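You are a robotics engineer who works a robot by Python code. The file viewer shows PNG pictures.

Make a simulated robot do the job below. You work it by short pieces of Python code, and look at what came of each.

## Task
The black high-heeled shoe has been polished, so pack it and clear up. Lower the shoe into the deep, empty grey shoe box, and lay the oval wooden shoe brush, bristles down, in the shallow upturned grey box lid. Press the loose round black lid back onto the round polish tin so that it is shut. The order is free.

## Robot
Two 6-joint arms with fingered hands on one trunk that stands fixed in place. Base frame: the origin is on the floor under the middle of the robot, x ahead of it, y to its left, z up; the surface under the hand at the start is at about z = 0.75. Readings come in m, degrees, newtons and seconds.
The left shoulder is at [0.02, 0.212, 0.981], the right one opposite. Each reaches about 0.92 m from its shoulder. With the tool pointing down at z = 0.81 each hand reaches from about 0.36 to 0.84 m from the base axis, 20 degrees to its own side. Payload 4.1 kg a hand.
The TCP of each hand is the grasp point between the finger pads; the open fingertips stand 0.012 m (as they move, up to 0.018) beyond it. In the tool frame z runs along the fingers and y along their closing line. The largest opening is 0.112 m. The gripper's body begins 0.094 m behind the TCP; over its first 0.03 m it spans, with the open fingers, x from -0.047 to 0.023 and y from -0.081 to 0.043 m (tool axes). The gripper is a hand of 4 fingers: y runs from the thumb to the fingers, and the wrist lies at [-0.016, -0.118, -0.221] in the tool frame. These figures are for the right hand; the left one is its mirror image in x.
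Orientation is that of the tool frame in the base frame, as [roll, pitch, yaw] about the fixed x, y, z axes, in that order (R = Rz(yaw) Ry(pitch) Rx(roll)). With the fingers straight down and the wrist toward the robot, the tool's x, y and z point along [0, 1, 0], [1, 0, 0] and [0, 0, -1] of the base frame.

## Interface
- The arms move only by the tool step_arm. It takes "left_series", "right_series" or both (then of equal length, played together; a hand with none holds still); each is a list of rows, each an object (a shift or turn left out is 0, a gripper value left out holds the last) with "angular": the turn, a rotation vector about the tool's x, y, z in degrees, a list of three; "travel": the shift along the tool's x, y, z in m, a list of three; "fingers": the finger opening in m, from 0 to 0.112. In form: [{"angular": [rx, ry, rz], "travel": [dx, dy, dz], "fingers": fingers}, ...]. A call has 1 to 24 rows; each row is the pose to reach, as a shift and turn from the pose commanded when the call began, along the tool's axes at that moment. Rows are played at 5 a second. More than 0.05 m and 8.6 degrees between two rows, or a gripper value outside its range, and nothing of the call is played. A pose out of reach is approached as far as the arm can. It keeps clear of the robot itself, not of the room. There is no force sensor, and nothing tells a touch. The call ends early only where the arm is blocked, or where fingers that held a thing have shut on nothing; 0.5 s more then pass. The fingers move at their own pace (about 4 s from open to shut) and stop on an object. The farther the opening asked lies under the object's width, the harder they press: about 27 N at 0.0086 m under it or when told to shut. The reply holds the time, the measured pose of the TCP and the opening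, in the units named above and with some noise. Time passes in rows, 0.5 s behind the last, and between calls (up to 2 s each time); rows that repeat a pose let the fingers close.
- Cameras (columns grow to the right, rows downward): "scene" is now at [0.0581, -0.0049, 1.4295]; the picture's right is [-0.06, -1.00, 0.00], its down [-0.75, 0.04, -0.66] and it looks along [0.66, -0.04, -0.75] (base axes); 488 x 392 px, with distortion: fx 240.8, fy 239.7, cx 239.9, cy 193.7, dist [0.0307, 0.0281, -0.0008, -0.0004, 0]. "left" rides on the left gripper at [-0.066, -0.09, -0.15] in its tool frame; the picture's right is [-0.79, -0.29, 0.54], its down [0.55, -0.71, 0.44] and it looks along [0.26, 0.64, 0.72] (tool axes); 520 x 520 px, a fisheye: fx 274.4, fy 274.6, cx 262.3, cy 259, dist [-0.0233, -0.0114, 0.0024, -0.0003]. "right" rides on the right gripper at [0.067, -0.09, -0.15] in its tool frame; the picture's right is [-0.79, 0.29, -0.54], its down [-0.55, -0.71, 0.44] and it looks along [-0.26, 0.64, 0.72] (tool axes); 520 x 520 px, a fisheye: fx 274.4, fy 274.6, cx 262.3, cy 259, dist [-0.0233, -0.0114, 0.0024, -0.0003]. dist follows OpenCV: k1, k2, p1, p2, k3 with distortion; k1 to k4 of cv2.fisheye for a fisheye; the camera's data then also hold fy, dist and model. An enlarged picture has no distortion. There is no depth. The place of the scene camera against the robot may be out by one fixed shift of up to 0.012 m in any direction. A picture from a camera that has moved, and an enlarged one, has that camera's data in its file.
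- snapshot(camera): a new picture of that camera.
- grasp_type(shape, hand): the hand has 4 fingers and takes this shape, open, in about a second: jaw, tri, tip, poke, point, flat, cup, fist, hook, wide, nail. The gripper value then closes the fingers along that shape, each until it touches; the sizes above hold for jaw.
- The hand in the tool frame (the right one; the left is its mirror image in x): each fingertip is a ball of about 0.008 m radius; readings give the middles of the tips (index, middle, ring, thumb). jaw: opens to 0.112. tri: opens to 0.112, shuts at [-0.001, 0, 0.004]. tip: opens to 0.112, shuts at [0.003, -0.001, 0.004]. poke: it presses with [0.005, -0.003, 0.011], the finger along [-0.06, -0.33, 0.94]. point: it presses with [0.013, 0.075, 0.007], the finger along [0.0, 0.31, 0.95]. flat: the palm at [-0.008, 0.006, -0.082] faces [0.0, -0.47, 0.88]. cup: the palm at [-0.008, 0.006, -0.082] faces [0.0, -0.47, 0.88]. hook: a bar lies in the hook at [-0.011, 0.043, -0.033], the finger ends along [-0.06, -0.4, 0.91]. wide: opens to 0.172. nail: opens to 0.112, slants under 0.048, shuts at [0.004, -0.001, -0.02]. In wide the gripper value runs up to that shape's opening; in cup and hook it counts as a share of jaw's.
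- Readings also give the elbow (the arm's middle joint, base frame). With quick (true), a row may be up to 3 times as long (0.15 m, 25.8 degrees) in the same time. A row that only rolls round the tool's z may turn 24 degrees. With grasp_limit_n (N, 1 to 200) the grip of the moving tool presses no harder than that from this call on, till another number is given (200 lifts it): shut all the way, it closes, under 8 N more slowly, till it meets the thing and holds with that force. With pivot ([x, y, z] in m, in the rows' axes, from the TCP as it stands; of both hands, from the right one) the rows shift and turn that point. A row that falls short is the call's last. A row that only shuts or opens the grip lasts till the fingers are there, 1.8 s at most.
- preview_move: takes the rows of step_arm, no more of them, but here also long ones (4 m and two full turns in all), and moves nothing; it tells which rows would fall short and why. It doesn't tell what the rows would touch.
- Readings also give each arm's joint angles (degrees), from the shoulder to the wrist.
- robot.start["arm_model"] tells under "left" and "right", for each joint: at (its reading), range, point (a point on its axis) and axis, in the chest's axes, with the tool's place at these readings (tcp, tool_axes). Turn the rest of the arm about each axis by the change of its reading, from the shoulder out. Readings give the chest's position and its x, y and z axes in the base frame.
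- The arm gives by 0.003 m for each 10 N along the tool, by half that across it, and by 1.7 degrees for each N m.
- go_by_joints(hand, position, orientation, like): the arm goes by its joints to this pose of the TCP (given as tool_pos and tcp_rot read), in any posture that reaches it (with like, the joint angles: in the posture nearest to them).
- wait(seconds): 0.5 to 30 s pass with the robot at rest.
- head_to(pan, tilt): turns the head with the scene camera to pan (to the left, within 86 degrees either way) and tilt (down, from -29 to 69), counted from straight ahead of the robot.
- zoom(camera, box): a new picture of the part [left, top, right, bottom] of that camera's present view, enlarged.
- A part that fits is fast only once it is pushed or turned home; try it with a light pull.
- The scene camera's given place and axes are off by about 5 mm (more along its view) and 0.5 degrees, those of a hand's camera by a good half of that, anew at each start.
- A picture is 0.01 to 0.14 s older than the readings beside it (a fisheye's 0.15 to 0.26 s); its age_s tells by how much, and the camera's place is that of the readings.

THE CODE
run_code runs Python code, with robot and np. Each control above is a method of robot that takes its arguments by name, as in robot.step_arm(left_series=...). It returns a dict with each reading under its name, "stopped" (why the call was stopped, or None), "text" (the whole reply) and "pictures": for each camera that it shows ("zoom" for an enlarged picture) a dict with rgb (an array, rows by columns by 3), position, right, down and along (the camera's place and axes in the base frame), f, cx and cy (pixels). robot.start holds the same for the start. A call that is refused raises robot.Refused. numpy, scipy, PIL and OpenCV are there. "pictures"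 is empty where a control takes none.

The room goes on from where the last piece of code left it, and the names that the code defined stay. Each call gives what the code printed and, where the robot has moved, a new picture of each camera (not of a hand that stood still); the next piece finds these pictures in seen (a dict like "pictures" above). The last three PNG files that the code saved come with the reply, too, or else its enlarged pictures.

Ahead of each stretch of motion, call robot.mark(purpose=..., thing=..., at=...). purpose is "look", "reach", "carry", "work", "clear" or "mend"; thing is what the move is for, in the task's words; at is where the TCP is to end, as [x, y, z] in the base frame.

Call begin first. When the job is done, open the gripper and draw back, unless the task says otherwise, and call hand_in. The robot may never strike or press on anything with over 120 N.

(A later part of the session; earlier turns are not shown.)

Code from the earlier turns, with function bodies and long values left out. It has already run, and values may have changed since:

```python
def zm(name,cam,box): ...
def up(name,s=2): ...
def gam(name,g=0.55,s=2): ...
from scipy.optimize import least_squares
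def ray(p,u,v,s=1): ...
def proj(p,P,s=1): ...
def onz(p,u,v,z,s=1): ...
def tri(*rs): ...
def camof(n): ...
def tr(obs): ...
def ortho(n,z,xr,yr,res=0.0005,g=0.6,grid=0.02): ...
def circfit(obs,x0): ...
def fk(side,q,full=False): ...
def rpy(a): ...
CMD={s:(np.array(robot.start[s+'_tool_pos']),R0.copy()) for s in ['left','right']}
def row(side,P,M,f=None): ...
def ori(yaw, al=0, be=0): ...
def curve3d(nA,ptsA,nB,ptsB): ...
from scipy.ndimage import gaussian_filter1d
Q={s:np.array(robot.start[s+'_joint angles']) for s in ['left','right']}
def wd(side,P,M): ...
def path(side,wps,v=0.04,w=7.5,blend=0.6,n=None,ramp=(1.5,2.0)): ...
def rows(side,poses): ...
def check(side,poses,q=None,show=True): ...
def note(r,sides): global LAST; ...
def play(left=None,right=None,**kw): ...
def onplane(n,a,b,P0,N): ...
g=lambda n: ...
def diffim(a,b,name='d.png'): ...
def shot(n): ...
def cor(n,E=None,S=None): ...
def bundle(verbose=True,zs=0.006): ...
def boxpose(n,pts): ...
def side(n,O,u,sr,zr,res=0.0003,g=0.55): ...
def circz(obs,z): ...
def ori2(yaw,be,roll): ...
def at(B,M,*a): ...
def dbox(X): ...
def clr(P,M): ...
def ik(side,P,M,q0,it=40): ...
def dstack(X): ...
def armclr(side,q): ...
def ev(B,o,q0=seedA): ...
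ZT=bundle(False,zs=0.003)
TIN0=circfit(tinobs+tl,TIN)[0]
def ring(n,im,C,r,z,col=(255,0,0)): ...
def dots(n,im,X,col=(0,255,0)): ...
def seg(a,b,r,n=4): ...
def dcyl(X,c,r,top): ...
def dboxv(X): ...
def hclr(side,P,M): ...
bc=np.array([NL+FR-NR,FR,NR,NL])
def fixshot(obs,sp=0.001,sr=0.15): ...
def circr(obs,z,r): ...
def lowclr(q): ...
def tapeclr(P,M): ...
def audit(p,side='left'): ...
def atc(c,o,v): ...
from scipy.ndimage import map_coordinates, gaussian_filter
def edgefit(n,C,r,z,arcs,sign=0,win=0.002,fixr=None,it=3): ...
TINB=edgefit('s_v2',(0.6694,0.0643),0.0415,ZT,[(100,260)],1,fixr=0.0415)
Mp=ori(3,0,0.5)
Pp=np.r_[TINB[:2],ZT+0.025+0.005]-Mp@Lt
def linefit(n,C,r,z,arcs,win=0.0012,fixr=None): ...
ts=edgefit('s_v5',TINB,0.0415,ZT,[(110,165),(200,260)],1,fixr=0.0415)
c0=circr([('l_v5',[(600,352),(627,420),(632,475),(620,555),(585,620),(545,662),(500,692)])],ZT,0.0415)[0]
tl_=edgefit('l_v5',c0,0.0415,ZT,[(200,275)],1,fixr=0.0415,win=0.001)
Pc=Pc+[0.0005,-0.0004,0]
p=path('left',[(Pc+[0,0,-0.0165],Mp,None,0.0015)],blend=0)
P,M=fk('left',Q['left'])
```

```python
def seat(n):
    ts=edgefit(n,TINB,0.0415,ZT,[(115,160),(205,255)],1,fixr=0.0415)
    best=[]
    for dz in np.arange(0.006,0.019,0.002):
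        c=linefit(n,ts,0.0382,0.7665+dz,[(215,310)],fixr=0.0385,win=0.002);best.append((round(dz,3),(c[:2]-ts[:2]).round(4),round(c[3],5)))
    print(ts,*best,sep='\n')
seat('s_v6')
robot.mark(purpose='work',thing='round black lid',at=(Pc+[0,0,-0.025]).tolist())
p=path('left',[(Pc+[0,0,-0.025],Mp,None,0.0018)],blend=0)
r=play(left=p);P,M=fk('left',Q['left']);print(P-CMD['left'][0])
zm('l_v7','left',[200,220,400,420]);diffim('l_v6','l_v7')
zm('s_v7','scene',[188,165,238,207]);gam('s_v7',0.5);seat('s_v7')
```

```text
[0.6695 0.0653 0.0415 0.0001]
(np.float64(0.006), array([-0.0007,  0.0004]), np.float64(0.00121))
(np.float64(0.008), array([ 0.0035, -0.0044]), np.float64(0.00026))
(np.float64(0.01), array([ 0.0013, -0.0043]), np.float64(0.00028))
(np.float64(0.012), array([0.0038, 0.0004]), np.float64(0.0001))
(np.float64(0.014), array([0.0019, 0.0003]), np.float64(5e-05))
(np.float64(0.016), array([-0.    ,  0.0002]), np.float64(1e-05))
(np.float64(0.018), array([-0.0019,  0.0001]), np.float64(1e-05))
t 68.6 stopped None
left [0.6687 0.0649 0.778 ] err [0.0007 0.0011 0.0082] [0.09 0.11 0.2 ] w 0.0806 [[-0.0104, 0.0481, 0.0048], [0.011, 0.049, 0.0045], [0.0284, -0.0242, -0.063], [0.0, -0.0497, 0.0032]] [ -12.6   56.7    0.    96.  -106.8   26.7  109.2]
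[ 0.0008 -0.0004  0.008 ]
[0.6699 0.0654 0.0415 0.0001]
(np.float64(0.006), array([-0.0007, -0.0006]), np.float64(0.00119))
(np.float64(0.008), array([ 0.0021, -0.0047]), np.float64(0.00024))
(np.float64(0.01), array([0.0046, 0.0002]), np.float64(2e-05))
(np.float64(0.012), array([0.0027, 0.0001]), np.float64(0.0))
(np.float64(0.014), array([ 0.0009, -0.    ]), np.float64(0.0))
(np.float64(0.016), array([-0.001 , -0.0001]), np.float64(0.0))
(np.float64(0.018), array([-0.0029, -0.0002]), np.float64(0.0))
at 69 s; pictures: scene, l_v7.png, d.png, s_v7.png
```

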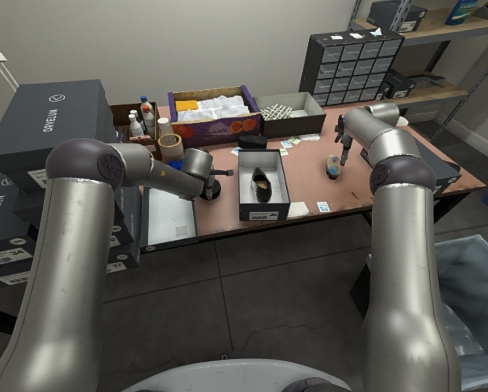

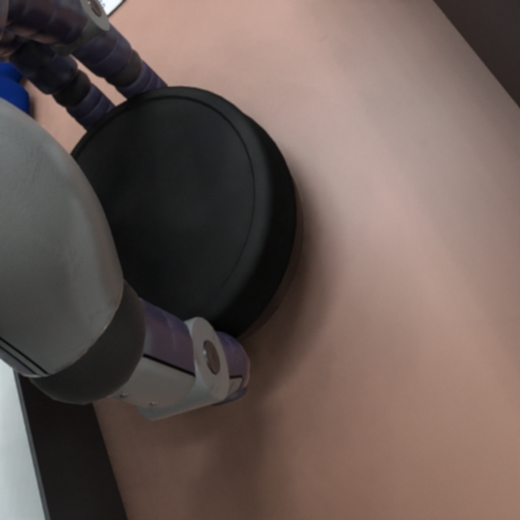

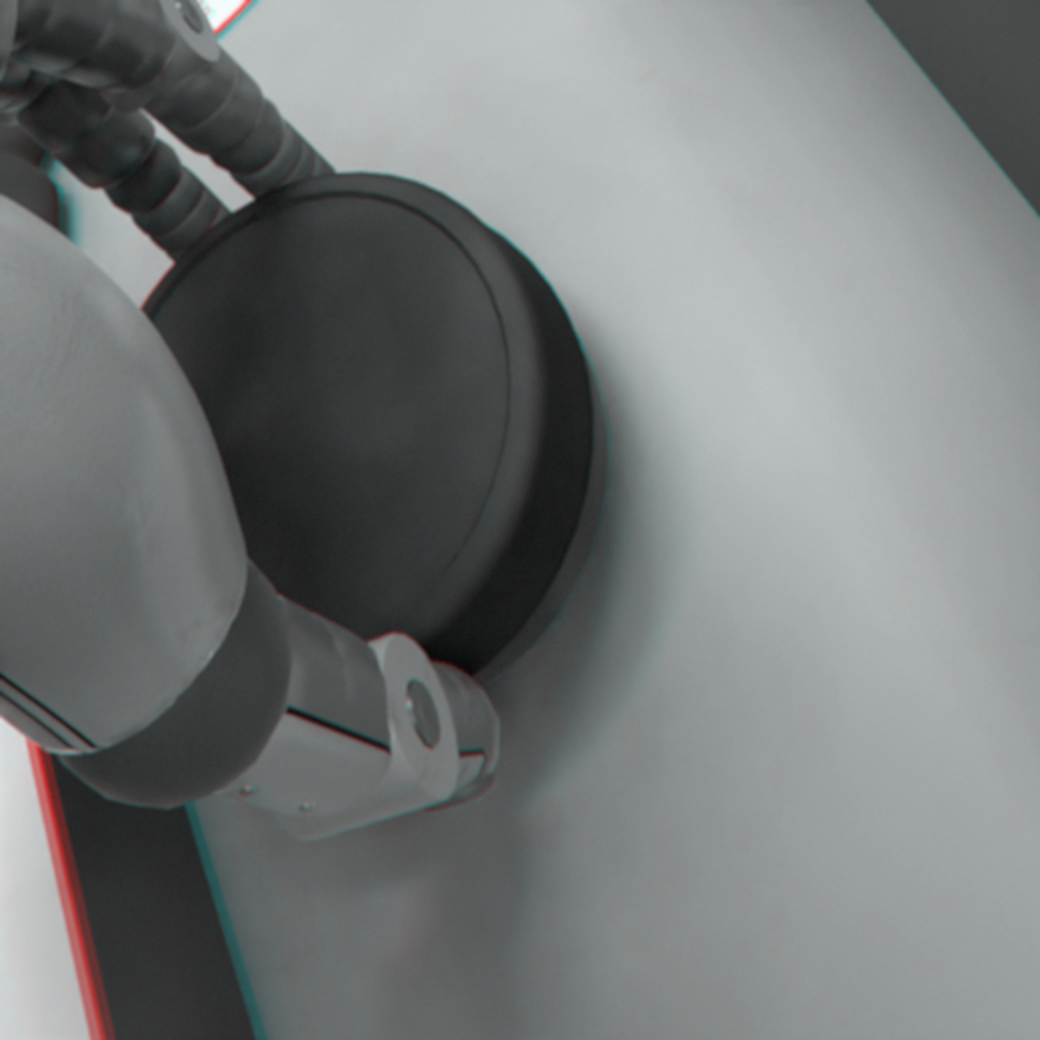

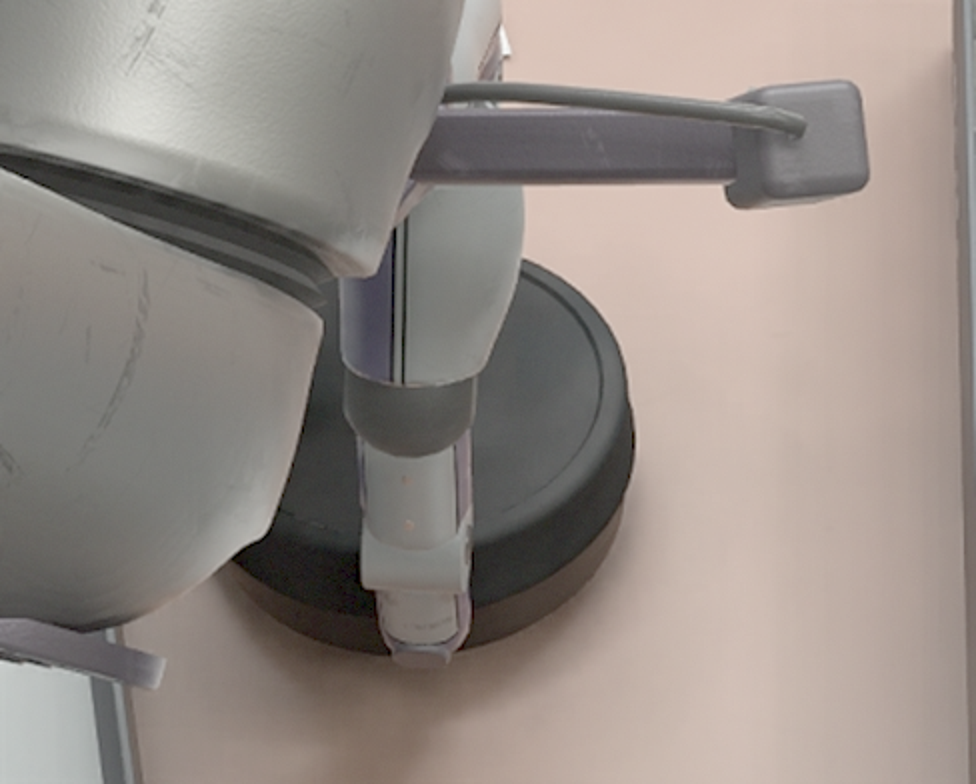

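```python
p=path('left',[(Pc+[0,0,-0.031],Mp,None,0.0018)],blend=0)
r=play(left=p,grasp_limit_n=40);P,M=fk('left',Q['left']);print(P-CMD['left'][0])
zm('l_v8','left',[200,220,400,420]);diffim('l_v7','l_v8')
zm('s_v8','scene',[188,165,238,207]);gam('s_v8',0.5);seat('s_v8')
```

```text
t 69.9 stopped None
left [0.6701 0.0635 0.7759] err [ 0.0021 -0.0003  0.0121] [ 0.12 -0.39  0.3 ] w 0.0801 [[-0.0102, 0.0478, 0.0038], [0.011, 0.049, 0.0045], [0.0284, -0.0242, -0.063], [0.0, -0.0497, 0.0032]] [ -12.3   56.9    0.    96.  -108.5   26.8  110.7]
[0.0023 0.     0.0125]
[0.6704 0.0653 0.0415 0.0001]
(np.float64(0.006), array([-0.0009,  0.0002]), np.float64(0.00118))
(np.float64(0.008), array([ 0.0023, -0.0046]), np.float64(0.00024))
(np.float64(0.01), array([0.0046, 0.0002]), np.float64(1e-05))
(np.float64(0.012), array([0.0027, 0.0001]), np.float64(0.0))
(np.float64(0.014), array([0.0008, 0.    ]), np.float64(0.0))
(np.float64(0.016), array([-0.0011, -0.0001]), np.float64(0.0))
(np.float64(0.018), array([-0.0029, -0.0002]), np.float64(1e-05))
at 70 s; pictures: scene, l_v8.png, d.png, s_v8.png
```

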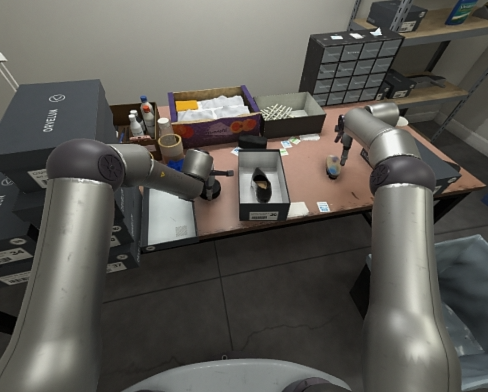

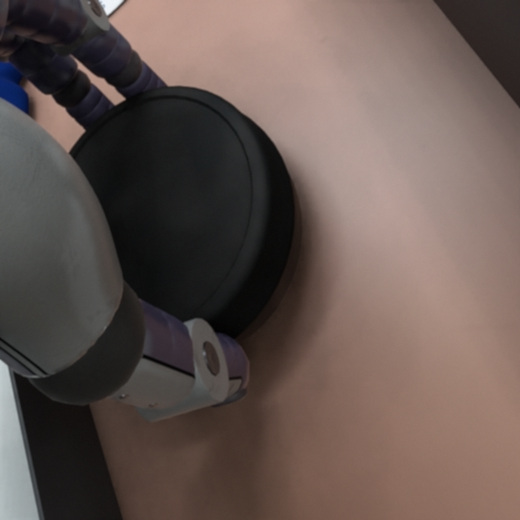

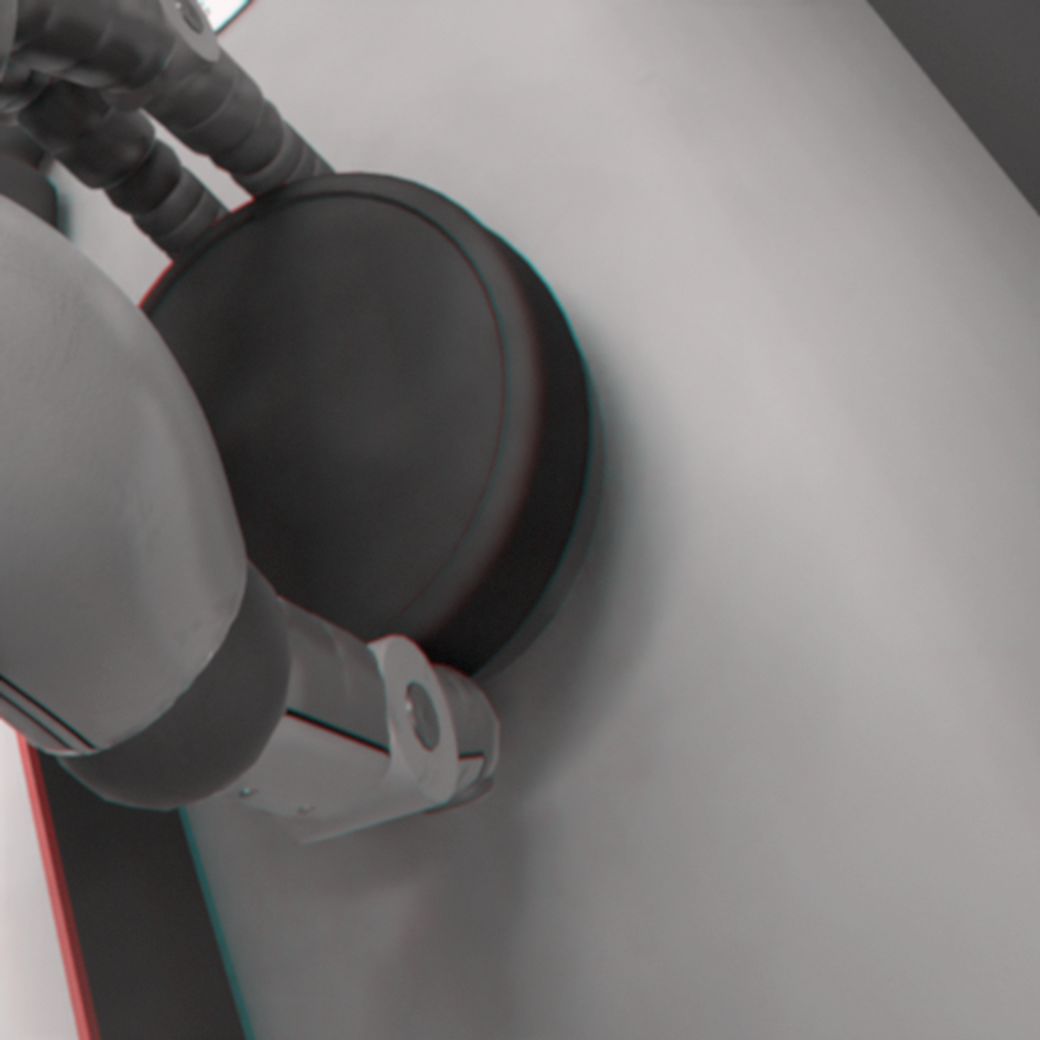

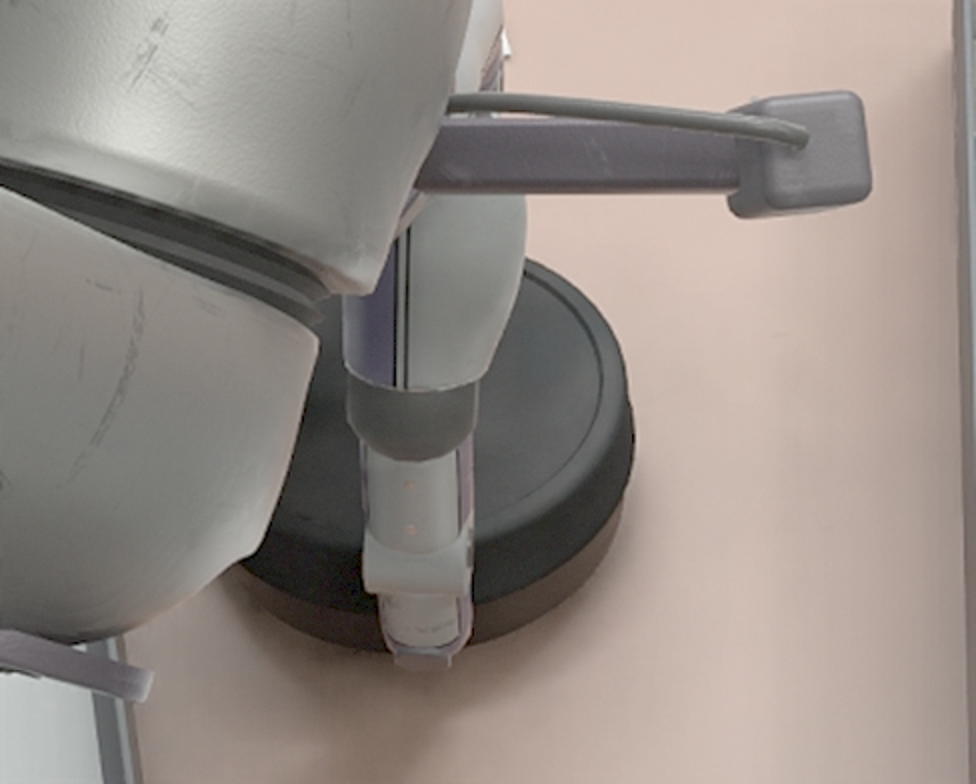

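```python
Pu=np.array([Pc[0]+0.001,Pc[1],0.793])
robot.mark(purpose='work',thing='round black lid',at=Pu.tolist())
r=play(left=path('left',[(Pu,Mp,None,0.007)],blend=0),grasp_limit_n=18)
zm('l_v9','left',[200,220,400,420]);gam('l_v9',0.5)
zm('s_v9','scene',[188,165,238,207]);gam('s_v9',0.5)
```

```text
t 71.5 stopped None
left [0.6689 0.0633 0.7962] err [-0.0001 -0.0005  0.0032] [0.09 0.21 0.1 ] w 0.0817 [[-0.0109, 0.0488, 0.0051], [0.011, 0.049, 0.0045], [0.0284, -0.0242, -0.063], [0.0, -0.0497, 0.0032]] [ -13.7   55.2    0.    95.8 -102.2   26.7  105.2]
at 72 s; pictures: scene, left, l_v9.png, s_v9.png
```

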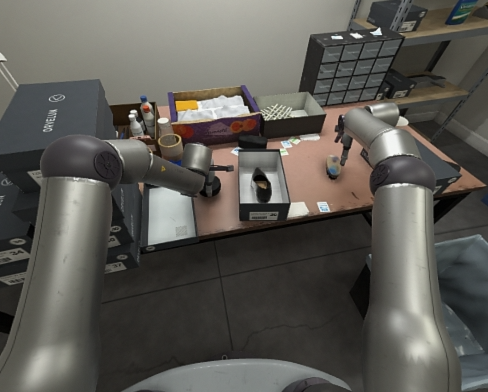

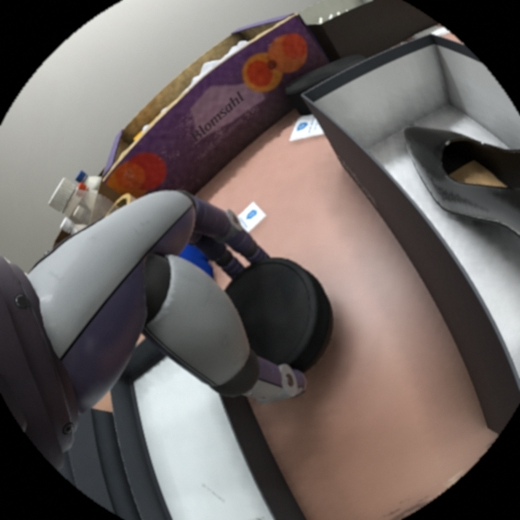

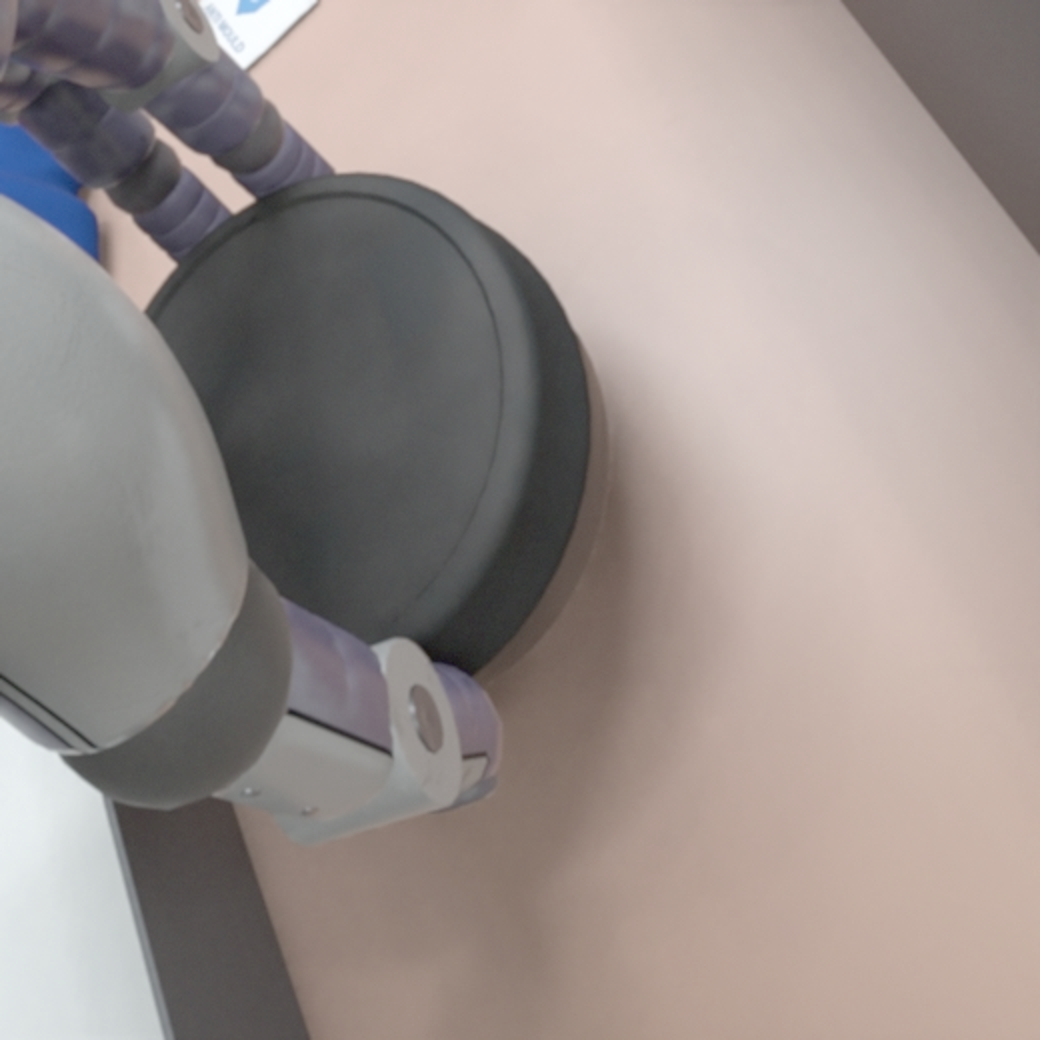

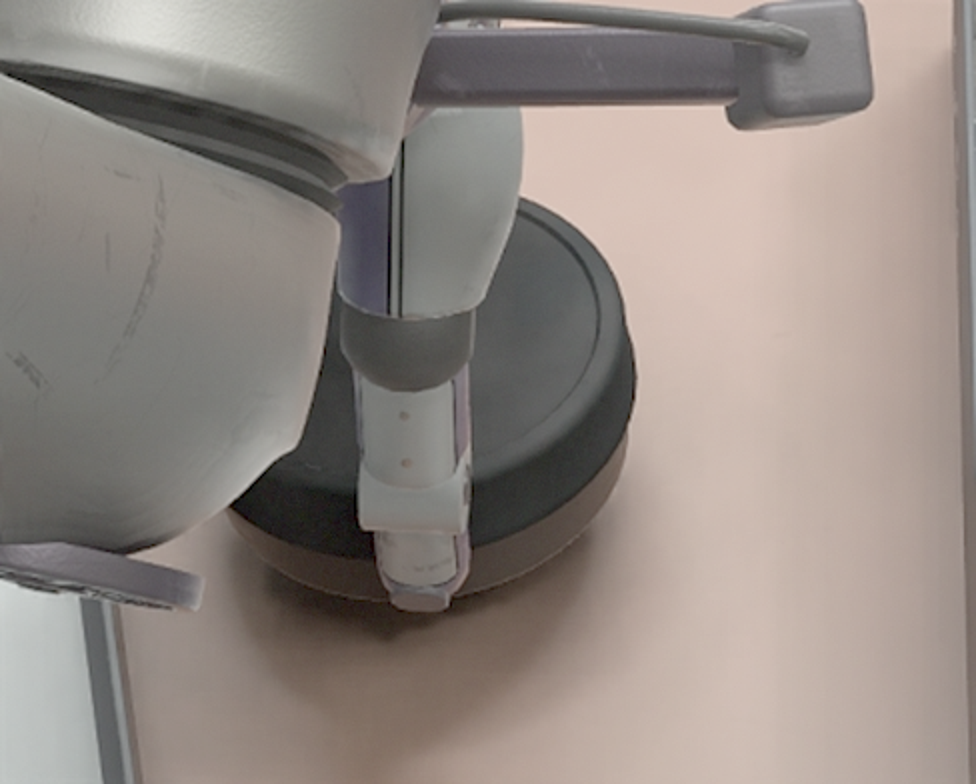

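```python
Md=ori(-3,0,0.5);Pd=np.array([0.760,-0.002,0.778])
p=path('left',[(Pd+[-0.012,0.006,0.014],Md,None,0.025),(Pd,Md,None,0.008)],blend=0.5)
audit(p)
robot.mark(purpose='carry',thing='round polish tin',at=Pd.tolist())
r=play(left=p+[(Pd,Md,0.104)])
Mq=ori(1,0,0);Pq=np.array([0.640,-0.002,0.776])
p=path('left',[(Pd+[-0.001,0,0.034],Md,0.112,0.016),(Pq+[0,0,0.036],Mq,None,0.03),(Pq,Mq,None,0.016)],blend=0.4)
audit(p)
robot.mark(purpose='reach',thing='round polish tin',at=Pq.tolist())
r=play(left=p)
zm('l_w1','left',[190,130,370,310]);gam('l_w1',0.5)
zm('s_w1','scene',[198,150,248,192]);gam('s_w1',0.5)
```

```text
[0.675 0.054 0.791] box 0.076 stack 0.047 low 0.113 tape 0.081 wd 0.554 sv -0.038 e 0.0000 [ -14.   56.    0.   94. -101.   26.  104.]
[0.691 0.042 0.79 ] box 0.065 stack 0.056 low 0.106 tape 0.077 wd 0.572 sv -0.035 e 0.0000 [-15.  59.   0.  89. -95.  26.  97.]
[0.708 0.029 0.79 ] box 0.053 stack 0.068 low 0.099 tape 0.075 wd 0.592 sv -0.032 e 0.0000 [-16.  62.   0.  82. -86.  26.  87.]
[0.726 0.015 0.79 ] box 0.042 stack 0.080 low 0.092 tape 0.077 wd 0.612 sv -0.029 e 0.0000 [-18.  66.   0.  74. -76.  27.  76.]
[0.741 0.004 0.789] box 0.031 stack 0.081 low 0.083 tape 0.082 wd 0.630 sv -0.028 e 0.0000 [-19.  70.   0.  64. -65.  28.  64.]
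[ 0.75  -0.003  0.786] box 0.026 stack 0.082 low 0.075 tape 0.083 wd 0.640 sv -0.026 e 0.0000 [-20.  73.   0.  58. -59.  30.  58.]
[ 0.755 -0.005  0.781] box 0.024 stack 0.082 low 0.069 tape 0.083 wd 0.645 sv -0.025 e 0.0000 [-20.  75.   0.  54. -57.  31.  55.]
[ 0.758 -0.007  0.777] box 0.022 stack 0.083 low 0.065 tape 0.083 wd 0.649 sv -0.025 e 0.0000 [-20.  76.   0.  52. -55.  32.  53.]
[ 0.759 -0.007  0.776] box 0.022 stack 0.084 low 0.064 tape 0.083 wd 0.650 sv -0.024 e 0.0000 [-20.  77.   0.  51. -55.  32.  53.]
every row is in reach
t 74.7 stopped None
left [ 0.7597 -0.0023  0.7765] err [-0.0003 -0.0003 -0.0015] [ 0.3  -0.02  0.1 ] w 0.1029 [[-0.0118, 0.0593, 0.0059], [0.0115, 0.0599, 0.0033], [0.0264, -0.022, -0.0459], [0.0, -0.0604, 0.0029]] [-19.9  76.7   0.   50.5 -55.   32.3  52.7]
[ 0.759 -0.007  0.781] box 0.022 stack 0.085 low 0.067 tape 0.084 wd 0.650 sv -0.024 e 0.0000 [-20.  76.   0.  50. -54.  32.  52.]
[ 0.759 -0.007  0.794] box 0.022 stack 0.088 low 0.077 tape 0.089 wd 0.650 sv -0.025 e 0.0000 [-21.  75.   0.  50. -52.  34.  50.]
[ 0.755 -0.007  0.806] box 0.024 stack 0.090 low 0.087 tape 0.096 wd 0.647 sv -0.027 e 0.0000 [-21.  73.   0.  52. -53.  34.  51.]
[ 0.734 -0.007  0.81 ] box 0.024 stack 0.095 low 0.091 tape 0.102 wd 0.628 sv -0.030 e 0.0000 [-21.  68.   0.  65. -63.  30.  64.]
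[ 0.707 -0.007  0.81 ] box 0.022 stack 0.096 low 0.097 tape 0.112 wd 0.604 sv -0.032 e 0.0000 [-21.  63.   0.  77. -75.  28.  78.]
[ 0.68  -0.007  0.81 ] box 0.021 stack 0.095 low 0.092 tape 0.124 wd 0.579 sv -0.036 e 0.0000 [-21.  59.   0.  86. -86.  28.  91.]
[ 0.654 -0.007  0.809] box 0.019 stack 0.095 low 0.089 tape 0.140 wd 0.555 sv -0.039 e 0.0000 [-21.  56.   0.  94. -94.  29. 101.]
[ 0.641 -0.007  0.802] box 0.016 stack 0.094 low 0.084 tape 0.146 wd 0.542 sv -0.042 e 0.0000 [-21.  56.   0.  98. -99.  29. 107.]
[ 0.64  -0.007  0.788] box 0.014 stack 0.090 low 0.076 tape 0.142 wd 0.541 sv -0.043 e 0.0000 [ -20.   57.    0.   98. -103.   29.  110.]
[ 0.64  -0.007  0.777] box 0.014 stack 0.087 low 0.066 tape 0.139 wd 0.540 sv -0.043 e 0.0000 [ -19.   58.    0.   98. -105.   29.  113.]
[ 0.64  -0.007  0.774] box 0.014 stack 0.087 low 0.063 tape 0.138 wd 0.540 sv -0.044 e 0.0000 [ -19.   58.    0.   98. -106.   29.  113.]
every row is in reach
t 77.4 stopped None
left [ 0.6407 -0.004   0.7764] err [ 0.0007 -0.002   0.0004] [-0.2  0.2  0.1] w 0.1074 [[-0.012, 0.0625, 0.0045], [0.01, 0.0629, 0.0043], [0.0267, -0.0209, -0.044], [-0.0008, -0.0641, 0.0024]] [ -19.3   58.3    0.    97.7 -105.3   28.7  112.8]
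at 77 s; pictures: scene, left, l_w1.png, s_w1.png
```

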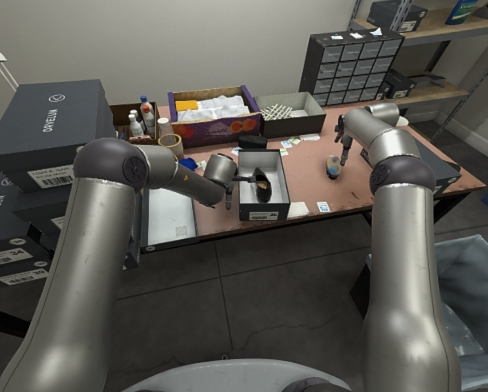

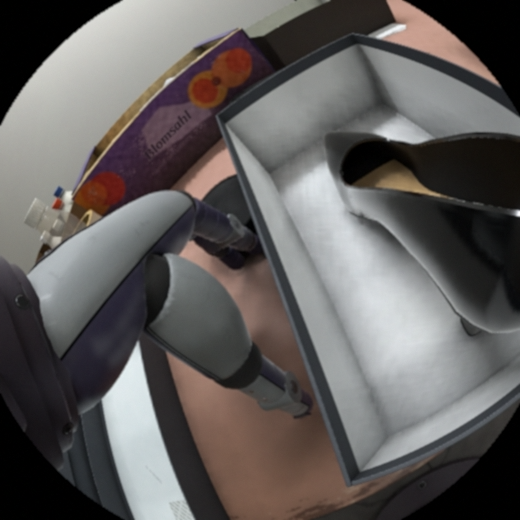

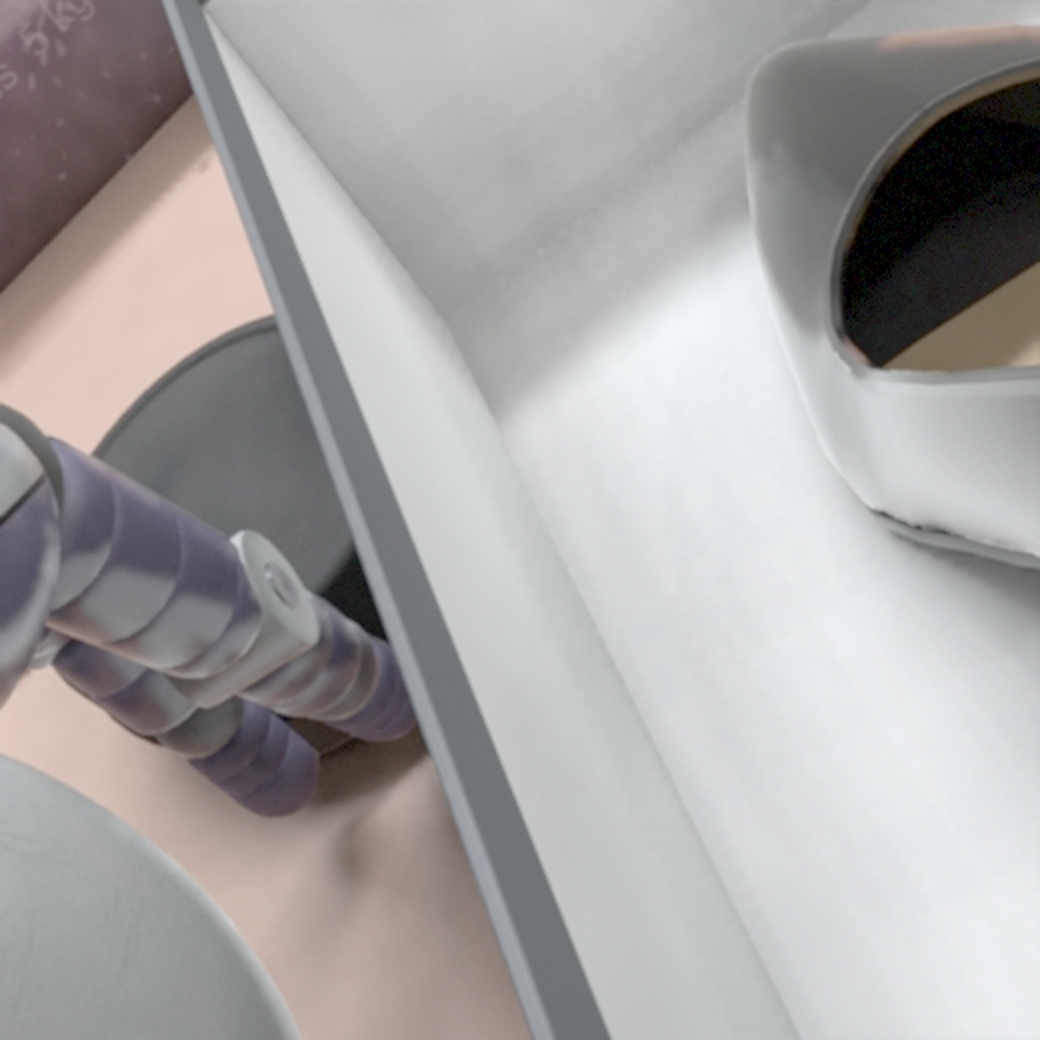

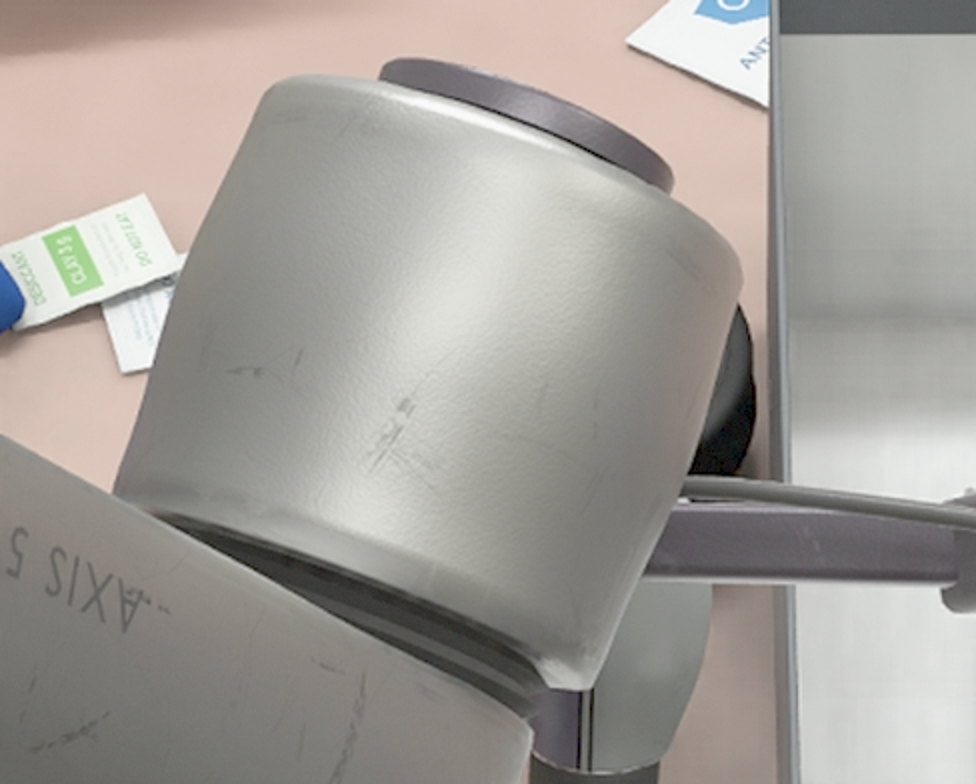

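```python
p=path('left',[([0.648,-0.004,0.776],ori(3,0,0),None,0.008),([0.700,-0.005,0.776],ori(4,0,0),None,0.012),([0.757,0.004,0.774],ori(7,0,2),None,0.012)],blend=0.4)
audit(p)
robot.mark(purpose='work',thing='round polish tin',at=p[-1][0].tolist())
r=play(left=p)
zm('l_w2','left',[170,130,350,310]);gam('l_w2',0.5)
zm('s_w2','scene',[195,130,255,185]);gam('s_w2',0.5)
```

```text
[ 0.643 -0.008  0.774] box 0.013 stack 0.088 low 0.062 tape 0.136 wd 0.543 sv -0.044 e 0.0000 [ -19.   59.    0.   97. -105.   29.  113.]
[ 0.651 -0.009  0.774] box 0.011 stack 0.092 low 0.061 tape 0.132 wd 0.552 sv -0.043 e 0.0000 [ -20.   60.    0.   95. -101.   30.  111.]
[ 0.663 -0.009  0.774] box 0.011 stack 0.092 low 0.061 tape 0.125 wd 0.563 sv -0.041 e 0.0000 [-20.  61.   0.  91. -98.  30. 107.]
[ 0.674 -0.01   0.774] box 0.011 stack 0.091 low 0.061 tape 0.119 wd 0.574 sv -0.040 e 0.0000 [-20.  62.   0.  88. -94.  30. 103.]
[ 0.686 -0.01   0.774] box 0.011 stack 0.092 low 0.061 tape 0.112 wd 0.586 sv -0.038 e 0.0000 [-20.  64.   0.  84. -90.  30.  98.]
[ 0.698 -0.01   0.774] box 0.011 stack 0.093 low 0.061 tape 0.106 wd 0.597 sv -0.037 e 0.0000 [-20.  66.   0.  80. -86.  30.  94.]
[ 0.71  -0.009  0.773] box 0.012 stack 0.092 low 0.060 tape 0.099 wd 0.607 sv -0.036 e 0.0000 [-20.  67.   0.  76. -82.  31.  90.]
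[ 0.722 -0.007  0.773] box 0.014 stack 0.088 low 0.060 tape 0.093 wd 0.616 sv -0.035 e 0.0000 [-20.  69.   0.  72. -80.  31.  87.]
[ 0.734 -0.005  0.773] box 0.016 stack 0.085 low 0.059 tape 0.086 wd 0.625 sv -0.033 e 0.0000 [-20.  71.   0.  68. -76.  32.  83.]
[ 0.746 -0.003  0.772] box 0.018 stack 0.084 low 0.054 tape 0.081 wd 0.635 sv -0.032 e 0.0000 [-20.  73.   0.  63. -73.  33.  79.]
[ 0.754 -0.002  0.772] box 0.019 stack 0.084 low 0.051 tape 0.077 wd 0.642 sv -0.030 e 0.0000 [-20.  75.   0.  58. -70.  34.  76.]
[ 0.757 -0.001  0.772] box 0.019 stack 0.084 low 0.050 tape 0.076 wd 0.644 sv -0.029 e 0.0000 [-20.  76.   0.  57. -69.  35.  75.]
every row is in reach
t 80.0 stopped None
left [0.7578 0.0023 0.7762] err [ 0.0008 -0.0017  0.0022] [-0.24  0.27 -0.  ] w 0.1074 [[-0.012, 0.0625, 0.0045], [0.01, 0.0629, 0.0043], [0.0267, -0.0209, -0.044], [-0.0008, -0.0641, 0.0024]] [-20.2  76.    0.   55.3 -67.2  35.1  73.1]
at 80 s; pictures: scene, left, l_w2.png, s_w2.png
```

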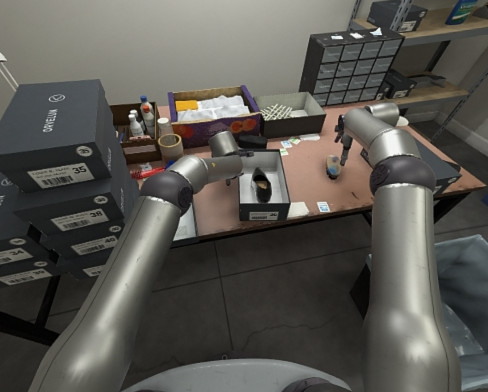

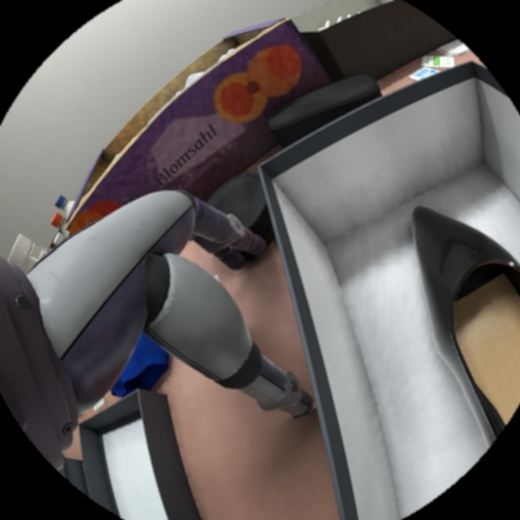

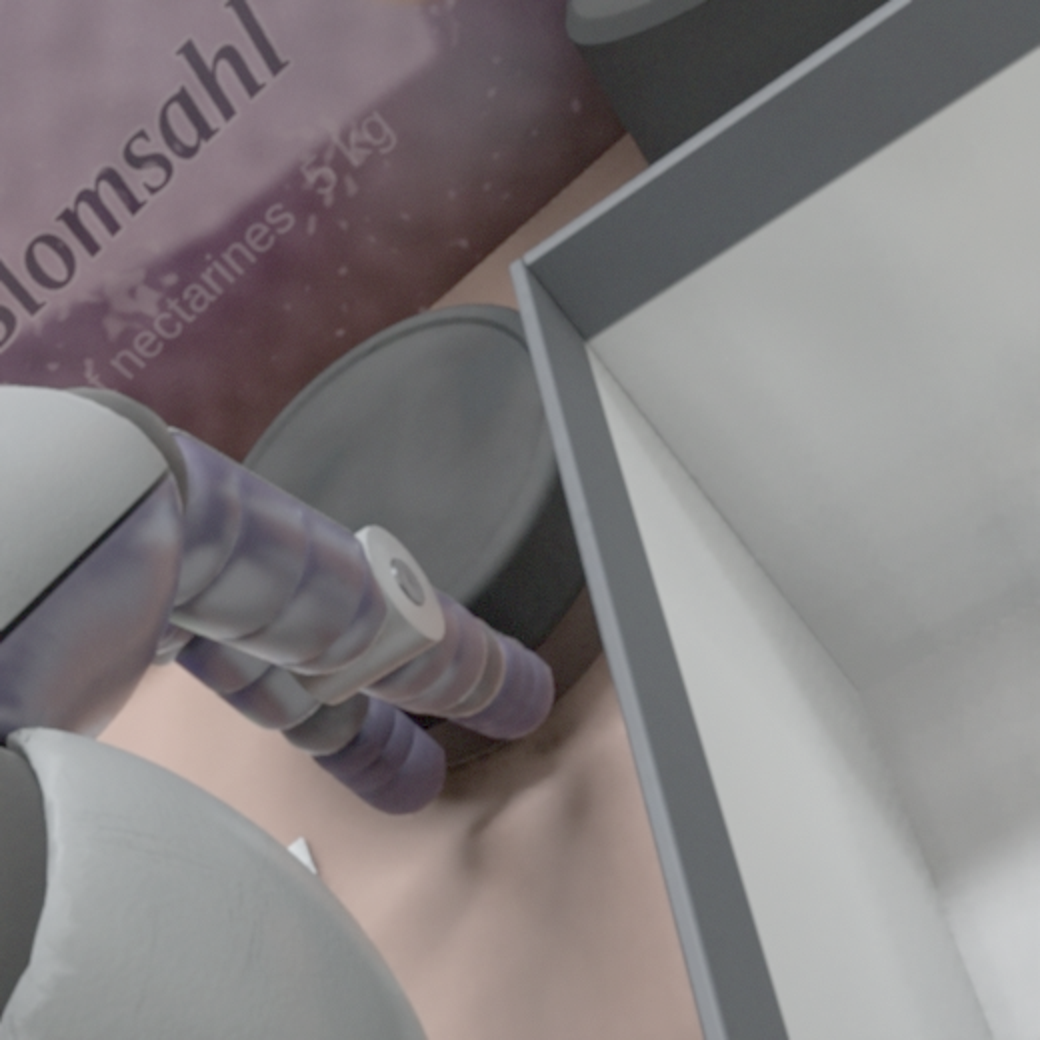

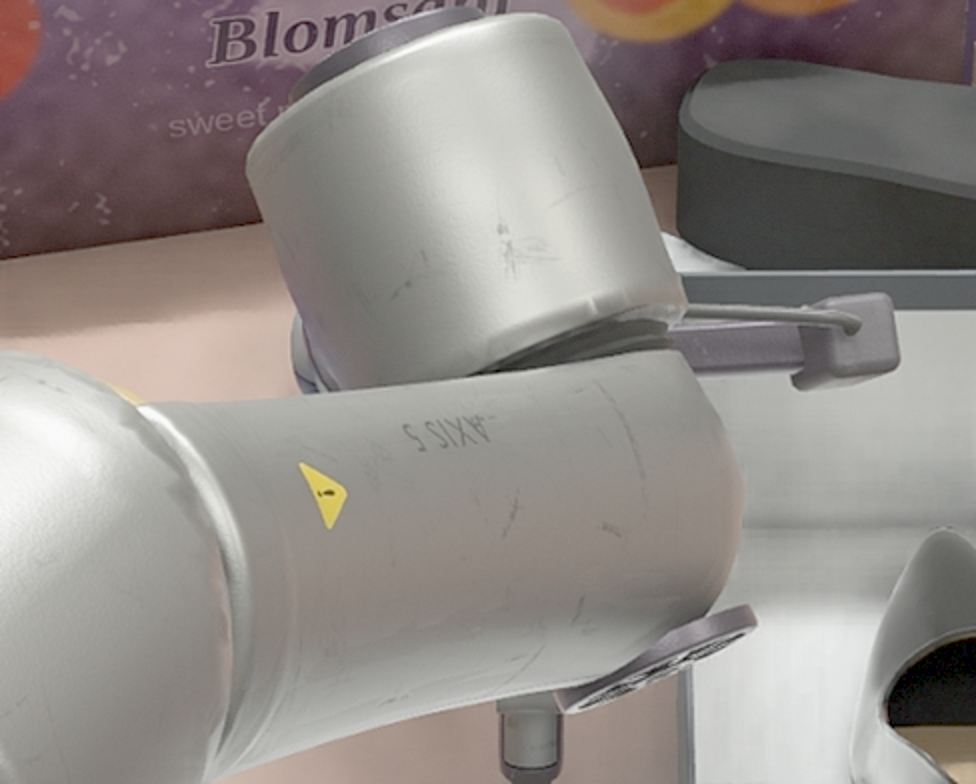

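```python
C=circz([('l_w2',[(260,465),(320,385),(400,333),(470,320),(520,335),(545,420),(510,505),(455,565)])],0.7815);print(C,np.linalg.norm(C[0][:2]-TIN0[:2]))
print('box corner',onz(cor('l_w2'),511,264,0.843,2),bc[0])
Ma=ori(-7);Mz=ori(4.8)
pa=path('left',[([0.745,0.003,0.815],ori(5,0,1),None,0.025),([0.732,-0.006,0.872],ori(1),None,0.03),([0.703,-0.069,0.874],Ma,None,0.03),([0.700,-0.072,0.832],Ma,None,0.018)],blend=0.4)
sv=CMD['left'];CMD['left']=pa[-1][:2]
pb=path('left',[([0.699,-0.064,0.832],Ma,None,0.007),([0.688,-0.02,0.832],ori(3.5),None,0.009),([0.683,0.014,0.832],Mz,None,0.009)],blend=0.5);CMD['left']=sv
print(len(pa),len(pb));audit(pa+pb)
```

```text
(array([0.8777, 0.0104, 0.0374]), np.float64(0.0011582923363278735)) 0.017811303626512343
box corner [ 0.8065 -0.0485  0.843 ] [ 0.804  -0.0503  0.843 ]
11 12
[ 0.755 -0.001  0.779] box 0.019 stack 0.086 low 0.056 tape 0.079 wd 0.643 sv -0.030 e 0.0000 [-20.  75.   0.  58. -68.  35.  74.]
[ 0.749 -0.002  0.799] box 0.020 stack 0.091 low 0.072 tape 0.089 wd 0.639 sv -0.031 e 0.0000 [-21.  72.   0.  59. -66.  35.  71.]
[ 0.743 -0.004  0.822] box 0.029 stack 0.100 low 0.093 tape 0.105 wd 0.637 sv -0.033 e 0.0000 [-22.  69.   0.  60. -62.  36.  67.]
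[ 0.737 -0.008  0.848] box 0.048 stack 0.111 low 0.117 tape 0.127 wd 0.637 sv -0.034 e 0.0000 [-23.  67.   0.  59. -57.  38.  61.]
[ 0.729 -0.017  0.867] box 0.063 stack 0.119 low 0.134 tape 0.148 wd 0.636 sv -0.035 e 0.0000 [-25.  66.   0.  59. -54.  39.  57.]
[ 0.718 -0.04   0.871] box 0.063 stack 0.129 low 0.130 tape 0.168 wd 0.634 sv -0.035 e 0.0000 [-27.  65.   0.  60. -53.  38.  56.]
[ 0.707 -0.063  0.871] box 0.065 stack 0.139 low 0.120 tape 0.188 wd 0.631 sv -0.035 e 0.0000 [-28.  65.   0.  62. -53.  37.  55.]
[ 0.702 -0.074  0.862] box 0.060 stack 0.142 low 0.107 tape 0.193 wd 0.629 sv -0.035 e 0.0000 [-29.  66.   0.  63. -54.  35.  56.]
[ 0.7   -0.076  0.846] box 0.047 stack 0.140 low 0.092 tape 0.186 wd 0.626 sv -0.033 e 0.0000 [-28.  66.   0.  65. -57.  33.  60.]
[ 0.699 -0.077  0.834] box 0.038 stack 0.138 low 0.081 tape 0.182 wd 0.624 sv -0.033 e 0.0000 [-28.  67.   0.  67. -60.  32.  63.]
[ 0.699 -0.077  0.83 ] box 0.035 stack 0.137 low 0.077 tape 0.180 wd 0.623 sv -0.032 e 0.0000 [-28.  67.   0.  67. -61.  32.  64.]
[ 0.699 -0.075  0.83 ] box 0.033 stack 0.135 low 0.078 tape 0.178 wd 0.622 sv -0.032 e 0.0000 [-28.  67.   0.  68. -61.  31.  64.]
[ 0.698 -0.068  0.83 ] box 0.029 stack 0.131 low 0.080 tape 0.173 wd 0.618 sv -0.032 e 0.0000 [-27.  66.   0.  69. -63.  31.  66.]
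[ 0.696 -0.06   0.83 ] box 0.026 stack 0.128 low 0.082 tape 0.167 wd 0.614 sv -0.033 e 0.0000 [-26.  65.   0.  72. -66.  31.  70.]
[ 0.694 -0.052  0.83 ] box 0.024 stack 0.124 low 0.084 tape 0.161 wd 0.610 sv -0.035 e 0.0000 [-26.  64.   0.  74. -68.  31.  74.]
[ 0.692 -0.043  0.83 ] box 0.022 stack 0.121 low 0.087 tape 0.155 wd 0.605 sv -0.036 e 0.0000 [-26.  63.   0.  76. -71.  32.  78.]
[ 0.69  -0.034  0.83 ] box 0.022 stack 0.119 low 0.089 tape 0.150 wd 0.601 sv -0.037 e 0.0000 [-25.  62.   0.  78. -73.  33.  81.]
[ 0.688 -0.026  0.83 ] box 0.023 stack 0.117 low 0.092 tape 0.144 wd 0.597 sv -0.039 e 0.0000 [-25.  61.   0.  79. -75.  33.  84.]
[ 0.687 -0.017  0.83 ] box 0.026 stack 0.113 low 0.097 tape 0.139 wd 0.593 sv -0.039 e 0.0000 [-24.  60.   0.  81. -76.  33.  86.]
[ 0.686 -0.009  0.83 ] box 0.030 stack 0.108 low 0.102 tape 0.134 wd 0.589 sv -0.039 e 0.0000 [-23.  59.   0.  83. -78.  33.  87.]
[0.684 0.    0.83 ] box 0.036 stack 0.102 low 0.107 tape 0.129 wd 0.585 sv -0.039 e 0.0000 [-22.  59.   0.  84. -79.  32.  88.]
[0.683 0.007 0.83 ] box 0.040 stack 0.098 low 0.111 tape 0.125 wd 0.582 sv -0.039 e 0.0000 [-22.  58.   0.  85. -80.  32.  89.]
[0.683 0.009 0.83 ] box 0.042 stack 0.097 low 0.112 tape 0.124 wd 0.581 sv -0.039 e 0.0000 [-22.  58.   0.  85. -80.  32.  89.]
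every row is in reach
at 80 s; pictures: scene
```

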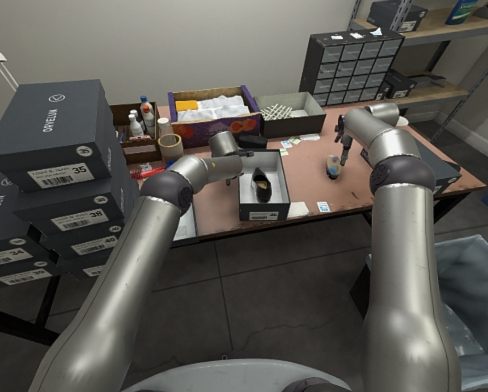

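```python
robot.mark(purpose='work',thing='grey shoe box',at=pb[-1][0].tolist())
r=play(left=pa+pb)
zm('s_box6','scene',[190,140,300,232]);gam('s_box6',0.7)
```

```text
t 85.1 stopped None
left [0.683  0.0134 0.8324] err [ 0.     -0.0006  0.0004] [0.1  0.01 0.4 ] w 0.1118 [[-0.012, 0.0625, 0.0045], [0.0106, 0.0638, 0.0036], [0.0267, -0.0209, -0.044], [-0.0008, -0.0641, 0.0024]] [-21.7  57.9   0.   85.1 -80.1  32.1  89.5]
at 85 s; pictures: scene, left, s_box6.png
```

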